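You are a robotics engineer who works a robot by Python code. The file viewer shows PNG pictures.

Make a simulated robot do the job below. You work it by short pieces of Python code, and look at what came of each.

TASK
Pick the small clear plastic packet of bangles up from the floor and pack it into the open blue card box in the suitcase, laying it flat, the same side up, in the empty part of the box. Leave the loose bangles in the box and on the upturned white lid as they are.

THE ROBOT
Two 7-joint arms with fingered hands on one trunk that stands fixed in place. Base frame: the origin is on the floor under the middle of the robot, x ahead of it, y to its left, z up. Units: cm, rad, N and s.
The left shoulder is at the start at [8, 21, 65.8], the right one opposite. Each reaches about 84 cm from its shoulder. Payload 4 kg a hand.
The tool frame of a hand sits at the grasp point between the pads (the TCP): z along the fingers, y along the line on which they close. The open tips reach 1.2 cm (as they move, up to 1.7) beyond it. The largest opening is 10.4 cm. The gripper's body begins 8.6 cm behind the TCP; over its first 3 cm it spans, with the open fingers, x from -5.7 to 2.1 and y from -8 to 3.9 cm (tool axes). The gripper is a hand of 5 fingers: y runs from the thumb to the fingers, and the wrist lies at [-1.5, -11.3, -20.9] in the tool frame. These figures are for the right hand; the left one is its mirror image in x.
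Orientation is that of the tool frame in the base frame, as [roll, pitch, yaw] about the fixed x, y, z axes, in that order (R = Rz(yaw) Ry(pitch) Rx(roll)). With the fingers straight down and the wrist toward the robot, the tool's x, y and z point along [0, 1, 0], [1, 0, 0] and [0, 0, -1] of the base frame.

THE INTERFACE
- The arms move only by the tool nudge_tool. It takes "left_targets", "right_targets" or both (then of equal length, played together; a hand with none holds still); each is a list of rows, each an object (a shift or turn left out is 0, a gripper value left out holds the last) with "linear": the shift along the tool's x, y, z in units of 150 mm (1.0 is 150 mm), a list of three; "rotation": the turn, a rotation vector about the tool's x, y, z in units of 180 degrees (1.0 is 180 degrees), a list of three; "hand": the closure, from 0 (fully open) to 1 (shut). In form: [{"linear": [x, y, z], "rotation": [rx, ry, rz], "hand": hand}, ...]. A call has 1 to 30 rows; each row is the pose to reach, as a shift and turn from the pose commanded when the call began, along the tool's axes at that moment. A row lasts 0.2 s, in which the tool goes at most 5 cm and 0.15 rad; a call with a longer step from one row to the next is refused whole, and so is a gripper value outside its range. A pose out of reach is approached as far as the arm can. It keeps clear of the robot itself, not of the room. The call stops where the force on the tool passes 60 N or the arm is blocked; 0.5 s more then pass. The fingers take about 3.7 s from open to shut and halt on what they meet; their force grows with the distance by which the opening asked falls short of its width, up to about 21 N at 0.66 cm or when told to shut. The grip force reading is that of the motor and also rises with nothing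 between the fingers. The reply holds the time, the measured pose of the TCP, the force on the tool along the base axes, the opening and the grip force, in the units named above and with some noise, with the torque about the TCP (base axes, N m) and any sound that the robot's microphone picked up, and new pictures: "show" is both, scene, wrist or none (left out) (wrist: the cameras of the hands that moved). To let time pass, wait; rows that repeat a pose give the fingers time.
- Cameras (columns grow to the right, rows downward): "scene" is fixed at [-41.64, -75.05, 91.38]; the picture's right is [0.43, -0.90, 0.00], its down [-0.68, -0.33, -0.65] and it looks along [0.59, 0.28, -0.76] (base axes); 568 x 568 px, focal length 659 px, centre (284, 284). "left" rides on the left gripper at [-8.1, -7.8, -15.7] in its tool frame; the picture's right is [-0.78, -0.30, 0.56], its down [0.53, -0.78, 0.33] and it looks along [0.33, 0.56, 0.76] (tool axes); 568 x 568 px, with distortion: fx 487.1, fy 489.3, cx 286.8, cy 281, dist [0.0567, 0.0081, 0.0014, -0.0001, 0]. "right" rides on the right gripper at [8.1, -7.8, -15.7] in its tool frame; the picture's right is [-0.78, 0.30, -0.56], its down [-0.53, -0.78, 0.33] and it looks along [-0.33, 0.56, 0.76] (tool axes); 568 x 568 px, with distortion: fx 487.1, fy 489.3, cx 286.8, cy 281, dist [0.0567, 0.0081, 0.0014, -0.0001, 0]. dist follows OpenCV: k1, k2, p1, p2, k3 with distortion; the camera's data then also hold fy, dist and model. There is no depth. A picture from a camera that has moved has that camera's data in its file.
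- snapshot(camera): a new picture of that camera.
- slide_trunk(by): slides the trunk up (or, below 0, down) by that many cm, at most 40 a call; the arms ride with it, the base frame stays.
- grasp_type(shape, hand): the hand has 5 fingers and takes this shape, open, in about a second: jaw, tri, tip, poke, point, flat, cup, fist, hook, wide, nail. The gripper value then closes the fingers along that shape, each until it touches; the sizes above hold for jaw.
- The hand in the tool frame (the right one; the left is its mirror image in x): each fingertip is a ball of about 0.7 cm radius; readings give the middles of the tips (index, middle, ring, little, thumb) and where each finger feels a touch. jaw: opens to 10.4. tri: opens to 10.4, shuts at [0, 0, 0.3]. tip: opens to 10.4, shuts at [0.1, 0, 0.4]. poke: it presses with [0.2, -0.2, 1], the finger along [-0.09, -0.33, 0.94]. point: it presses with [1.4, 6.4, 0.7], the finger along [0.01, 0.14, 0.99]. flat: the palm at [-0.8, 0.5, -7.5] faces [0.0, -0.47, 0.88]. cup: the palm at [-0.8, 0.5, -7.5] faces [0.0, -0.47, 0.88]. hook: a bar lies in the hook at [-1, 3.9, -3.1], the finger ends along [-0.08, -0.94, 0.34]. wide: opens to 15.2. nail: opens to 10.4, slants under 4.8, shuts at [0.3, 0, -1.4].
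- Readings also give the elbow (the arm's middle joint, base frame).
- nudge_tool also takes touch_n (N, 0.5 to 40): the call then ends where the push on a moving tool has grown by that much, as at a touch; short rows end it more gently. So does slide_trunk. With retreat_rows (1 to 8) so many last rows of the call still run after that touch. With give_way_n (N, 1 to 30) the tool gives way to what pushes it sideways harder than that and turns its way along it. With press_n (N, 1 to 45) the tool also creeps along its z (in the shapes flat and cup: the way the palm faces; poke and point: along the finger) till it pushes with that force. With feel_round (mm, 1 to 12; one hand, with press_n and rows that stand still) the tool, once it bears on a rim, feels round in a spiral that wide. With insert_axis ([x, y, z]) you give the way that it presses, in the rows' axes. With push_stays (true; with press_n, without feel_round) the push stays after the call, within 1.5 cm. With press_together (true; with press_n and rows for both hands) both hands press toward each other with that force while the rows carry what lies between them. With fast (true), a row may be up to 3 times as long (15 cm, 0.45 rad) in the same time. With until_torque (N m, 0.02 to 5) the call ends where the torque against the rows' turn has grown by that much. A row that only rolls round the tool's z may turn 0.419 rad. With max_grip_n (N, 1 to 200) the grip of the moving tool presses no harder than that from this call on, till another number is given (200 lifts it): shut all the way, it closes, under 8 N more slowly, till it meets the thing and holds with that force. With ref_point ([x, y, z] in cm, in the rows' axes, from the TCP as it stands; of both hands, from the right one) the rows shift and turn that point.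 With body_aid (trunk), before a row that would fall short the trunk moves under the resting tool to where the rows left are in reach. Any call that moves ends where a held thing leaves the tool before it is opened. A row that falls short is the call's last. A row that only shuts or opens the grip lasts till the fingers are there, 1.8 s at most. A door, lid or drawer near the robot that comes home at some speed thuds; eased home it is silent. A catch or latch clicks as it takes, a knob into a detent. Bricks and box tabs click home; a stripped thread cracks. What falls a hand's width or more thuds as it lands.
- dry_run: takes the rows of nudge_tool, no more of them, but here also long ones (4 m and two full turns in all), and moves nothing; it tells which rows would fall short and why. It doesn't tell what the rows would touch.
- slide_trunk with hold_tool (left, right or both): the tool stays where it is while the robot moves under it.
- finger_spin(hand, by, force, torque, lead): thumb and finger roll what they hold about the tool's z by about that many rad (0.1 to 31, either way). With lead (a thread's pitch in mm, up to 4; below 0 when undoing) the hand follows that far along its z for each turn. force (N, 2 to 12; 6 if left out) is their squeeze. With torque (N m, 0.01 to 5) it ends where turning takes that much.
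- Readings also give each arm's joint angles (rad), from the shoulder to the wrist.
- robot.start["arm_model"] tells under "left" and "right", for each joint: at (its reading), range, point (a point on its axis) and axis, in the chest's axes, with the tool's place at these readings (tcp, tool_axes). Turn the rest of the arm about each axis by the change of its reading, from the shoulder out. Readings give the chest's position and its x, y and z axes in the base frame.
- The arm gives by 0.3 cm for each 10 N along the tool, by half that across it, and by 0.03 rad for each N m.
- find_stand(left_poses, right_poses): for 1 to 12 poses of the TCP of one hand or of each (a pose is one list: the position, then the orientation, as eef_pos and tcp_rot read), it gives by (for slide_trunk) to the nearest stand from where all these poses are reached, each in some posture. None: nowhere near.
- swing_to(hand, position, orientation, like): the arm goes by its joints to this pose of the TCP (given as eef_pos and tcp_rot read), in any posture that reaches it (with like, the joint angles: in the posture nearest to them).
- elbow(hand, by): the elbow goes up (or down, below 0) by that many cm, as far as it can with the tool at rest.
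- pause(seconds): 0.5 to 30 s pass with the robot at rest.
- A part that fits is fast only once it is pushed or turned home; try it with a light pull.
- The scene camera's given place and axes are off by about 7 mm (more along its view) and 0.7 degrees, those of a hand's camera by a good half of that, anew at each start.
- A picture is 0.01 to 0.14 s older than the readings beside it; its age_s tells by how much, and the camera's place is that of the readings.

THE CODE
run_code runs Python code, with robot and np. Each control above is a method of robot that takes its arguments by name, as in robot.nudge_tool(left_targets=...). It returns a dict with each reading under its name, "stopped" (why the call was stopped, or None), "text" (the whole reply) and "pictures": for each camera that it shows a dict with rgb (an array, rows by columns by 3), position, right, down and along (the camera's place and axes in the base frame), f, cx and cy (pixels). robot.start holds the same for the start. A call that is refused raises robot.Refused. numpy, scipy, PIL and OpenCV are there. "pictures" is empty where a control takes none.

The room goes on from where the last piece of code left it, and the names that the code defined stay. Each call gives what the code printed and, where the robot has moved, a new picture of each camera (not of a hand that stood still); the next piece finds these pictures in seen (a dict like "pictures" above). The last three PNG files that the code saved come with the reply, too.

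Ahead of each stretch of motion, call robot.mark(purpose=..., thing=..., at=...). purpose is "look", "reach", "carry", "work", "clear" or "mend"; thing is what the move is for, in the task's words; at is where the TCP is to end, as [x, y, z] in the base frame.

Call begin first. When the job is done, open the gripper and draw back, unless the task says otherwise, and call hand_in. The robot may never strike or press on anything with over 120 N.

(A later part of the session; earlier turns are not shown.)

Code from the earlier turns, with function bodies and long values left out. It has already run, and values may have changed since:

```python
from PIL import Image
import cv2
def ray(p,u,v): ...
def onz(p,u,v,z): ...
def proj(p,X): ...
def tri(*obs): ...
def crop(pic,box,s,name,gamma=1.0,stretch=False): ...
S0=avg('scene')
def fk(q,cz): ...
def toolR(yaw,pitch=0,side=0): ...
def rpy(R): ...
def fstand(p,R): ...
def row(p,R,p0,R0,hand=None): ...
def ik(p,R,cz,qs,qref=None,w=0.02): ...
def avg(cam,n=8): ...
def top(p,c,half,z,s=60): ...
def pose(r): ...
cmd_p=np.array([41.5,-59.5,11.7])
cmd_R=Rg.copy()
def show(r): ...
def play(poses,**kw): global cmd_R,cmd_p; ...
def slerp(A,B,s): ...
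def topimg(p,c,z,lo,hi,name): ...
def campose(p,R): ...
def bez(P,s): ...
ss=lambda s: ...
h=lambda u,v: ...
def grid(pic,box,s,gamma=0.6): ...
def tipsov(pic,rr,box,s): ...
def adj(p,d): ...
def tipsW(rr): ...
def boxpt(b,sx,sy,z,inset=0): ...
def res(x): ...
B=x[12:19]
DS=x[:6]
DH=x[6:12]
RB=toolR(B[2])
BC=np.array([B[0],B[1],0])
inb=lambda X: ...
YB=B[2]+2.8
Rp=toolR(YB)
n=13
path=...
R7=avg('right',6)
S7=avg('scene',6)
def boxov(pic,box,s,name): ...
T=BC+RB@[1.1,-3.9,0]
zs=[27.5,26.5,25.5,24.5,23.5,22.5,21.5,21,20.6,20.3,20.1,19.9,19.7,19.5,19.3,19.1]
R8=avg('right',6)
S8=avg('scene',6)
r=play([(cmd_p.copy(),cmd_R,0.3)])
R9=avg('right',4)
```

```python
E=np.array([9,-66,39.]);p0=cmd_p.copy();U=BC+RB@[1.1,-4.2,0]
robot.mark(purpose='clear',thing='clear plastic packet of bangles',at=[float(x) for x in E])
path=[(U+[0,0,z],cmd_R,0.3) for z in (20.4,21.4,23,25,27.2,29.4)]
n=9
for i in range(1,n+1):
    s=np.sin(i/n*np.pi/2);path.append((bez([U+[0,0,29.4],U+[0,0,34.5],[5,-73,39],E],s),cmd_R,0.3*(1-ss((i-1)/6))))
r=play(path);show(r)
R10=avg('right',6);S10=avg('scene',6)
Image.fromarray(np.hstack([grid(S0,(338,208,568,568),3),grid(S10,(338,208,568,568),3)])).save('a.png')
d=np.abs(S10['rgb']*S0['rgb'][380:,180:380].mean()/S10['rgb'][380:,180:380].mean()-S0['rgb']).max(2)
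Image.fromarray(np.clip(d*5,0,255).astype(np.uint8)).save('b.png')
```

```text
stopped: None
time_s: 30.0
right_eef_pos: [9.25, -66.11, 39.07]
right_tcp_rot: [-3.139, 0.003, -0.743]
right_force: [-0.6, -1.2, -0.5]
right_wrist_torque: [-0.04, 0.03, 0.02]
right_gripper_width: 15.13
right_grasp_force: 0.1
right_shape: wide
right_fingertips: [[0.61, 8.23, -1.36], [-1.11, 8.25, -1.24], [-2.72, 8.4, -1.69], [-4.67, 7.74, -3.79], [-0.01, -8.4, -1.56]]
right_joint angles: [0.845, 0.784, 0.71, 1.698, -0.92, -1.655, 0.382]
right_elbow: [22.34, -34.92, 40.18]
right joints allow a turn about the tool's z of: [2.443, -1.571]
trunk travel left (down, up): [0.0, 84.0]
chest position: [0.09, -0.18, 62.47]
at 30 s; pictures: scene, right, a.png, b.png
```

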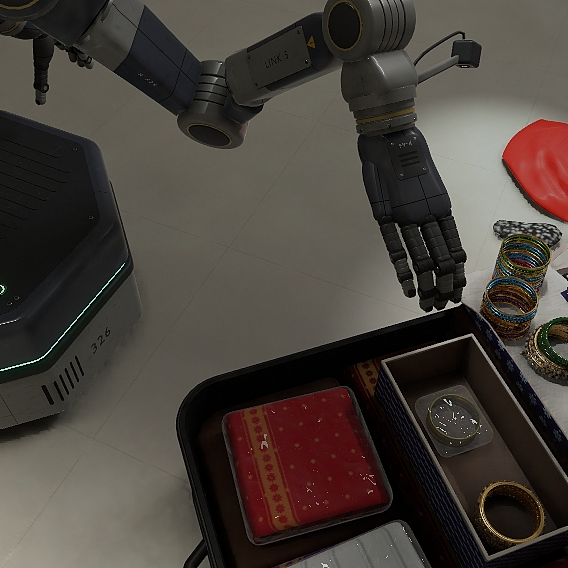

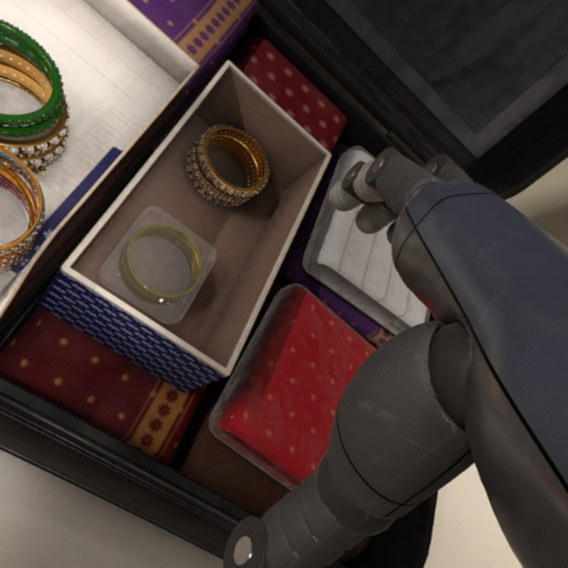

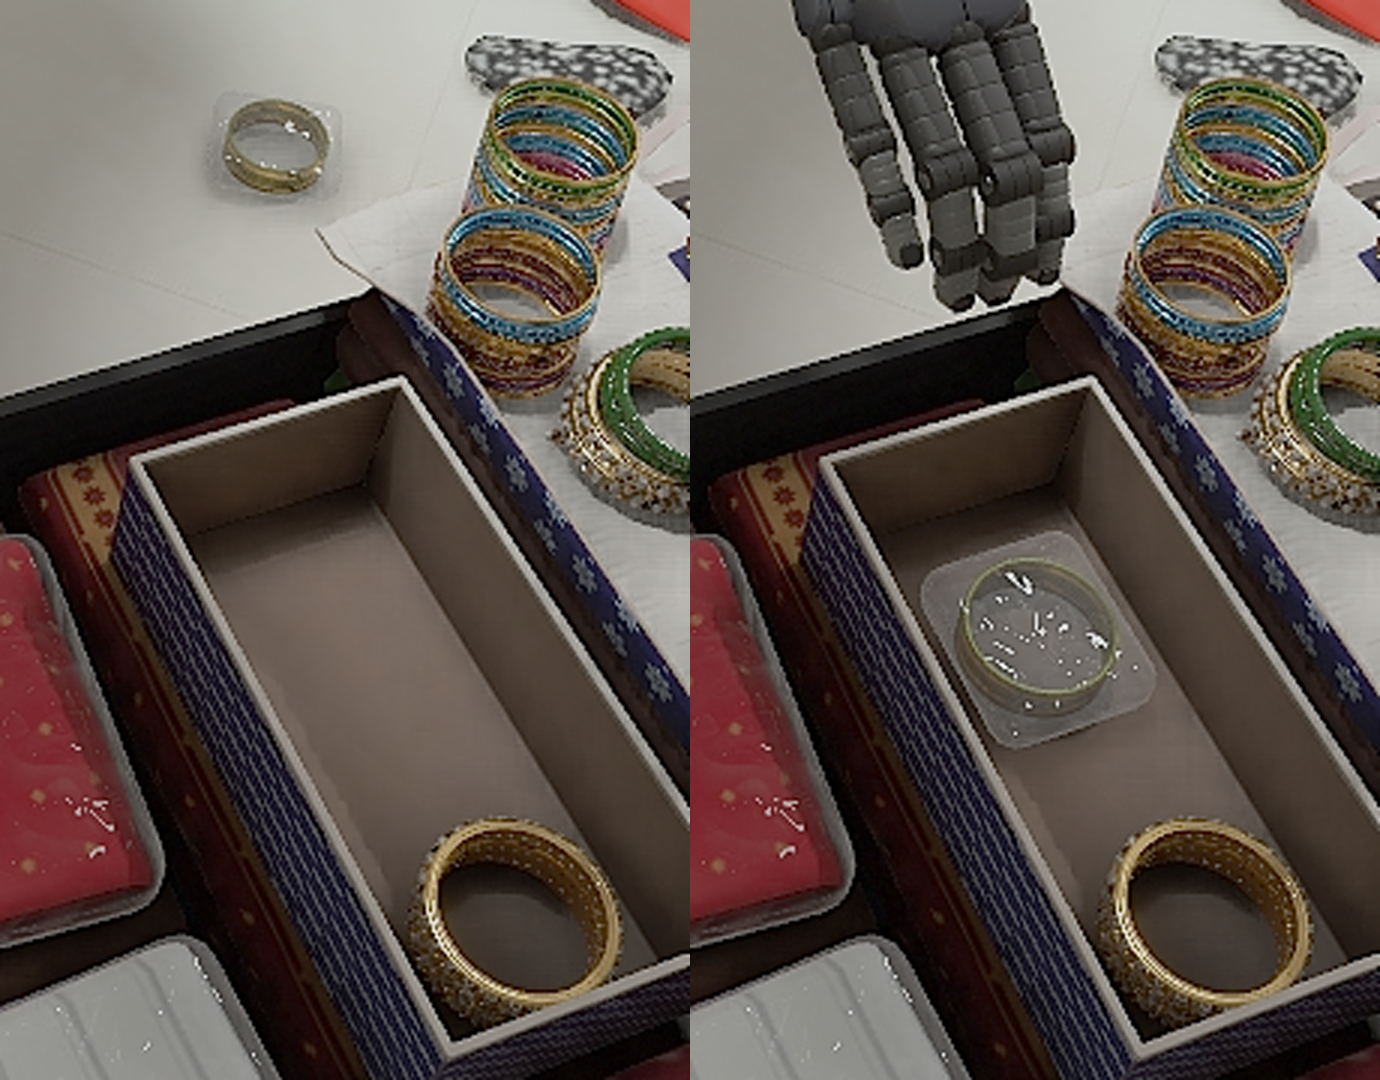

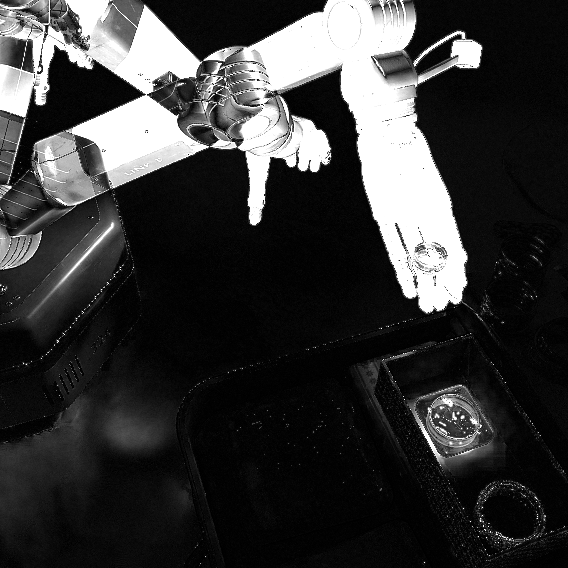

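Request:
hand_in()

```text
Handed in.
```

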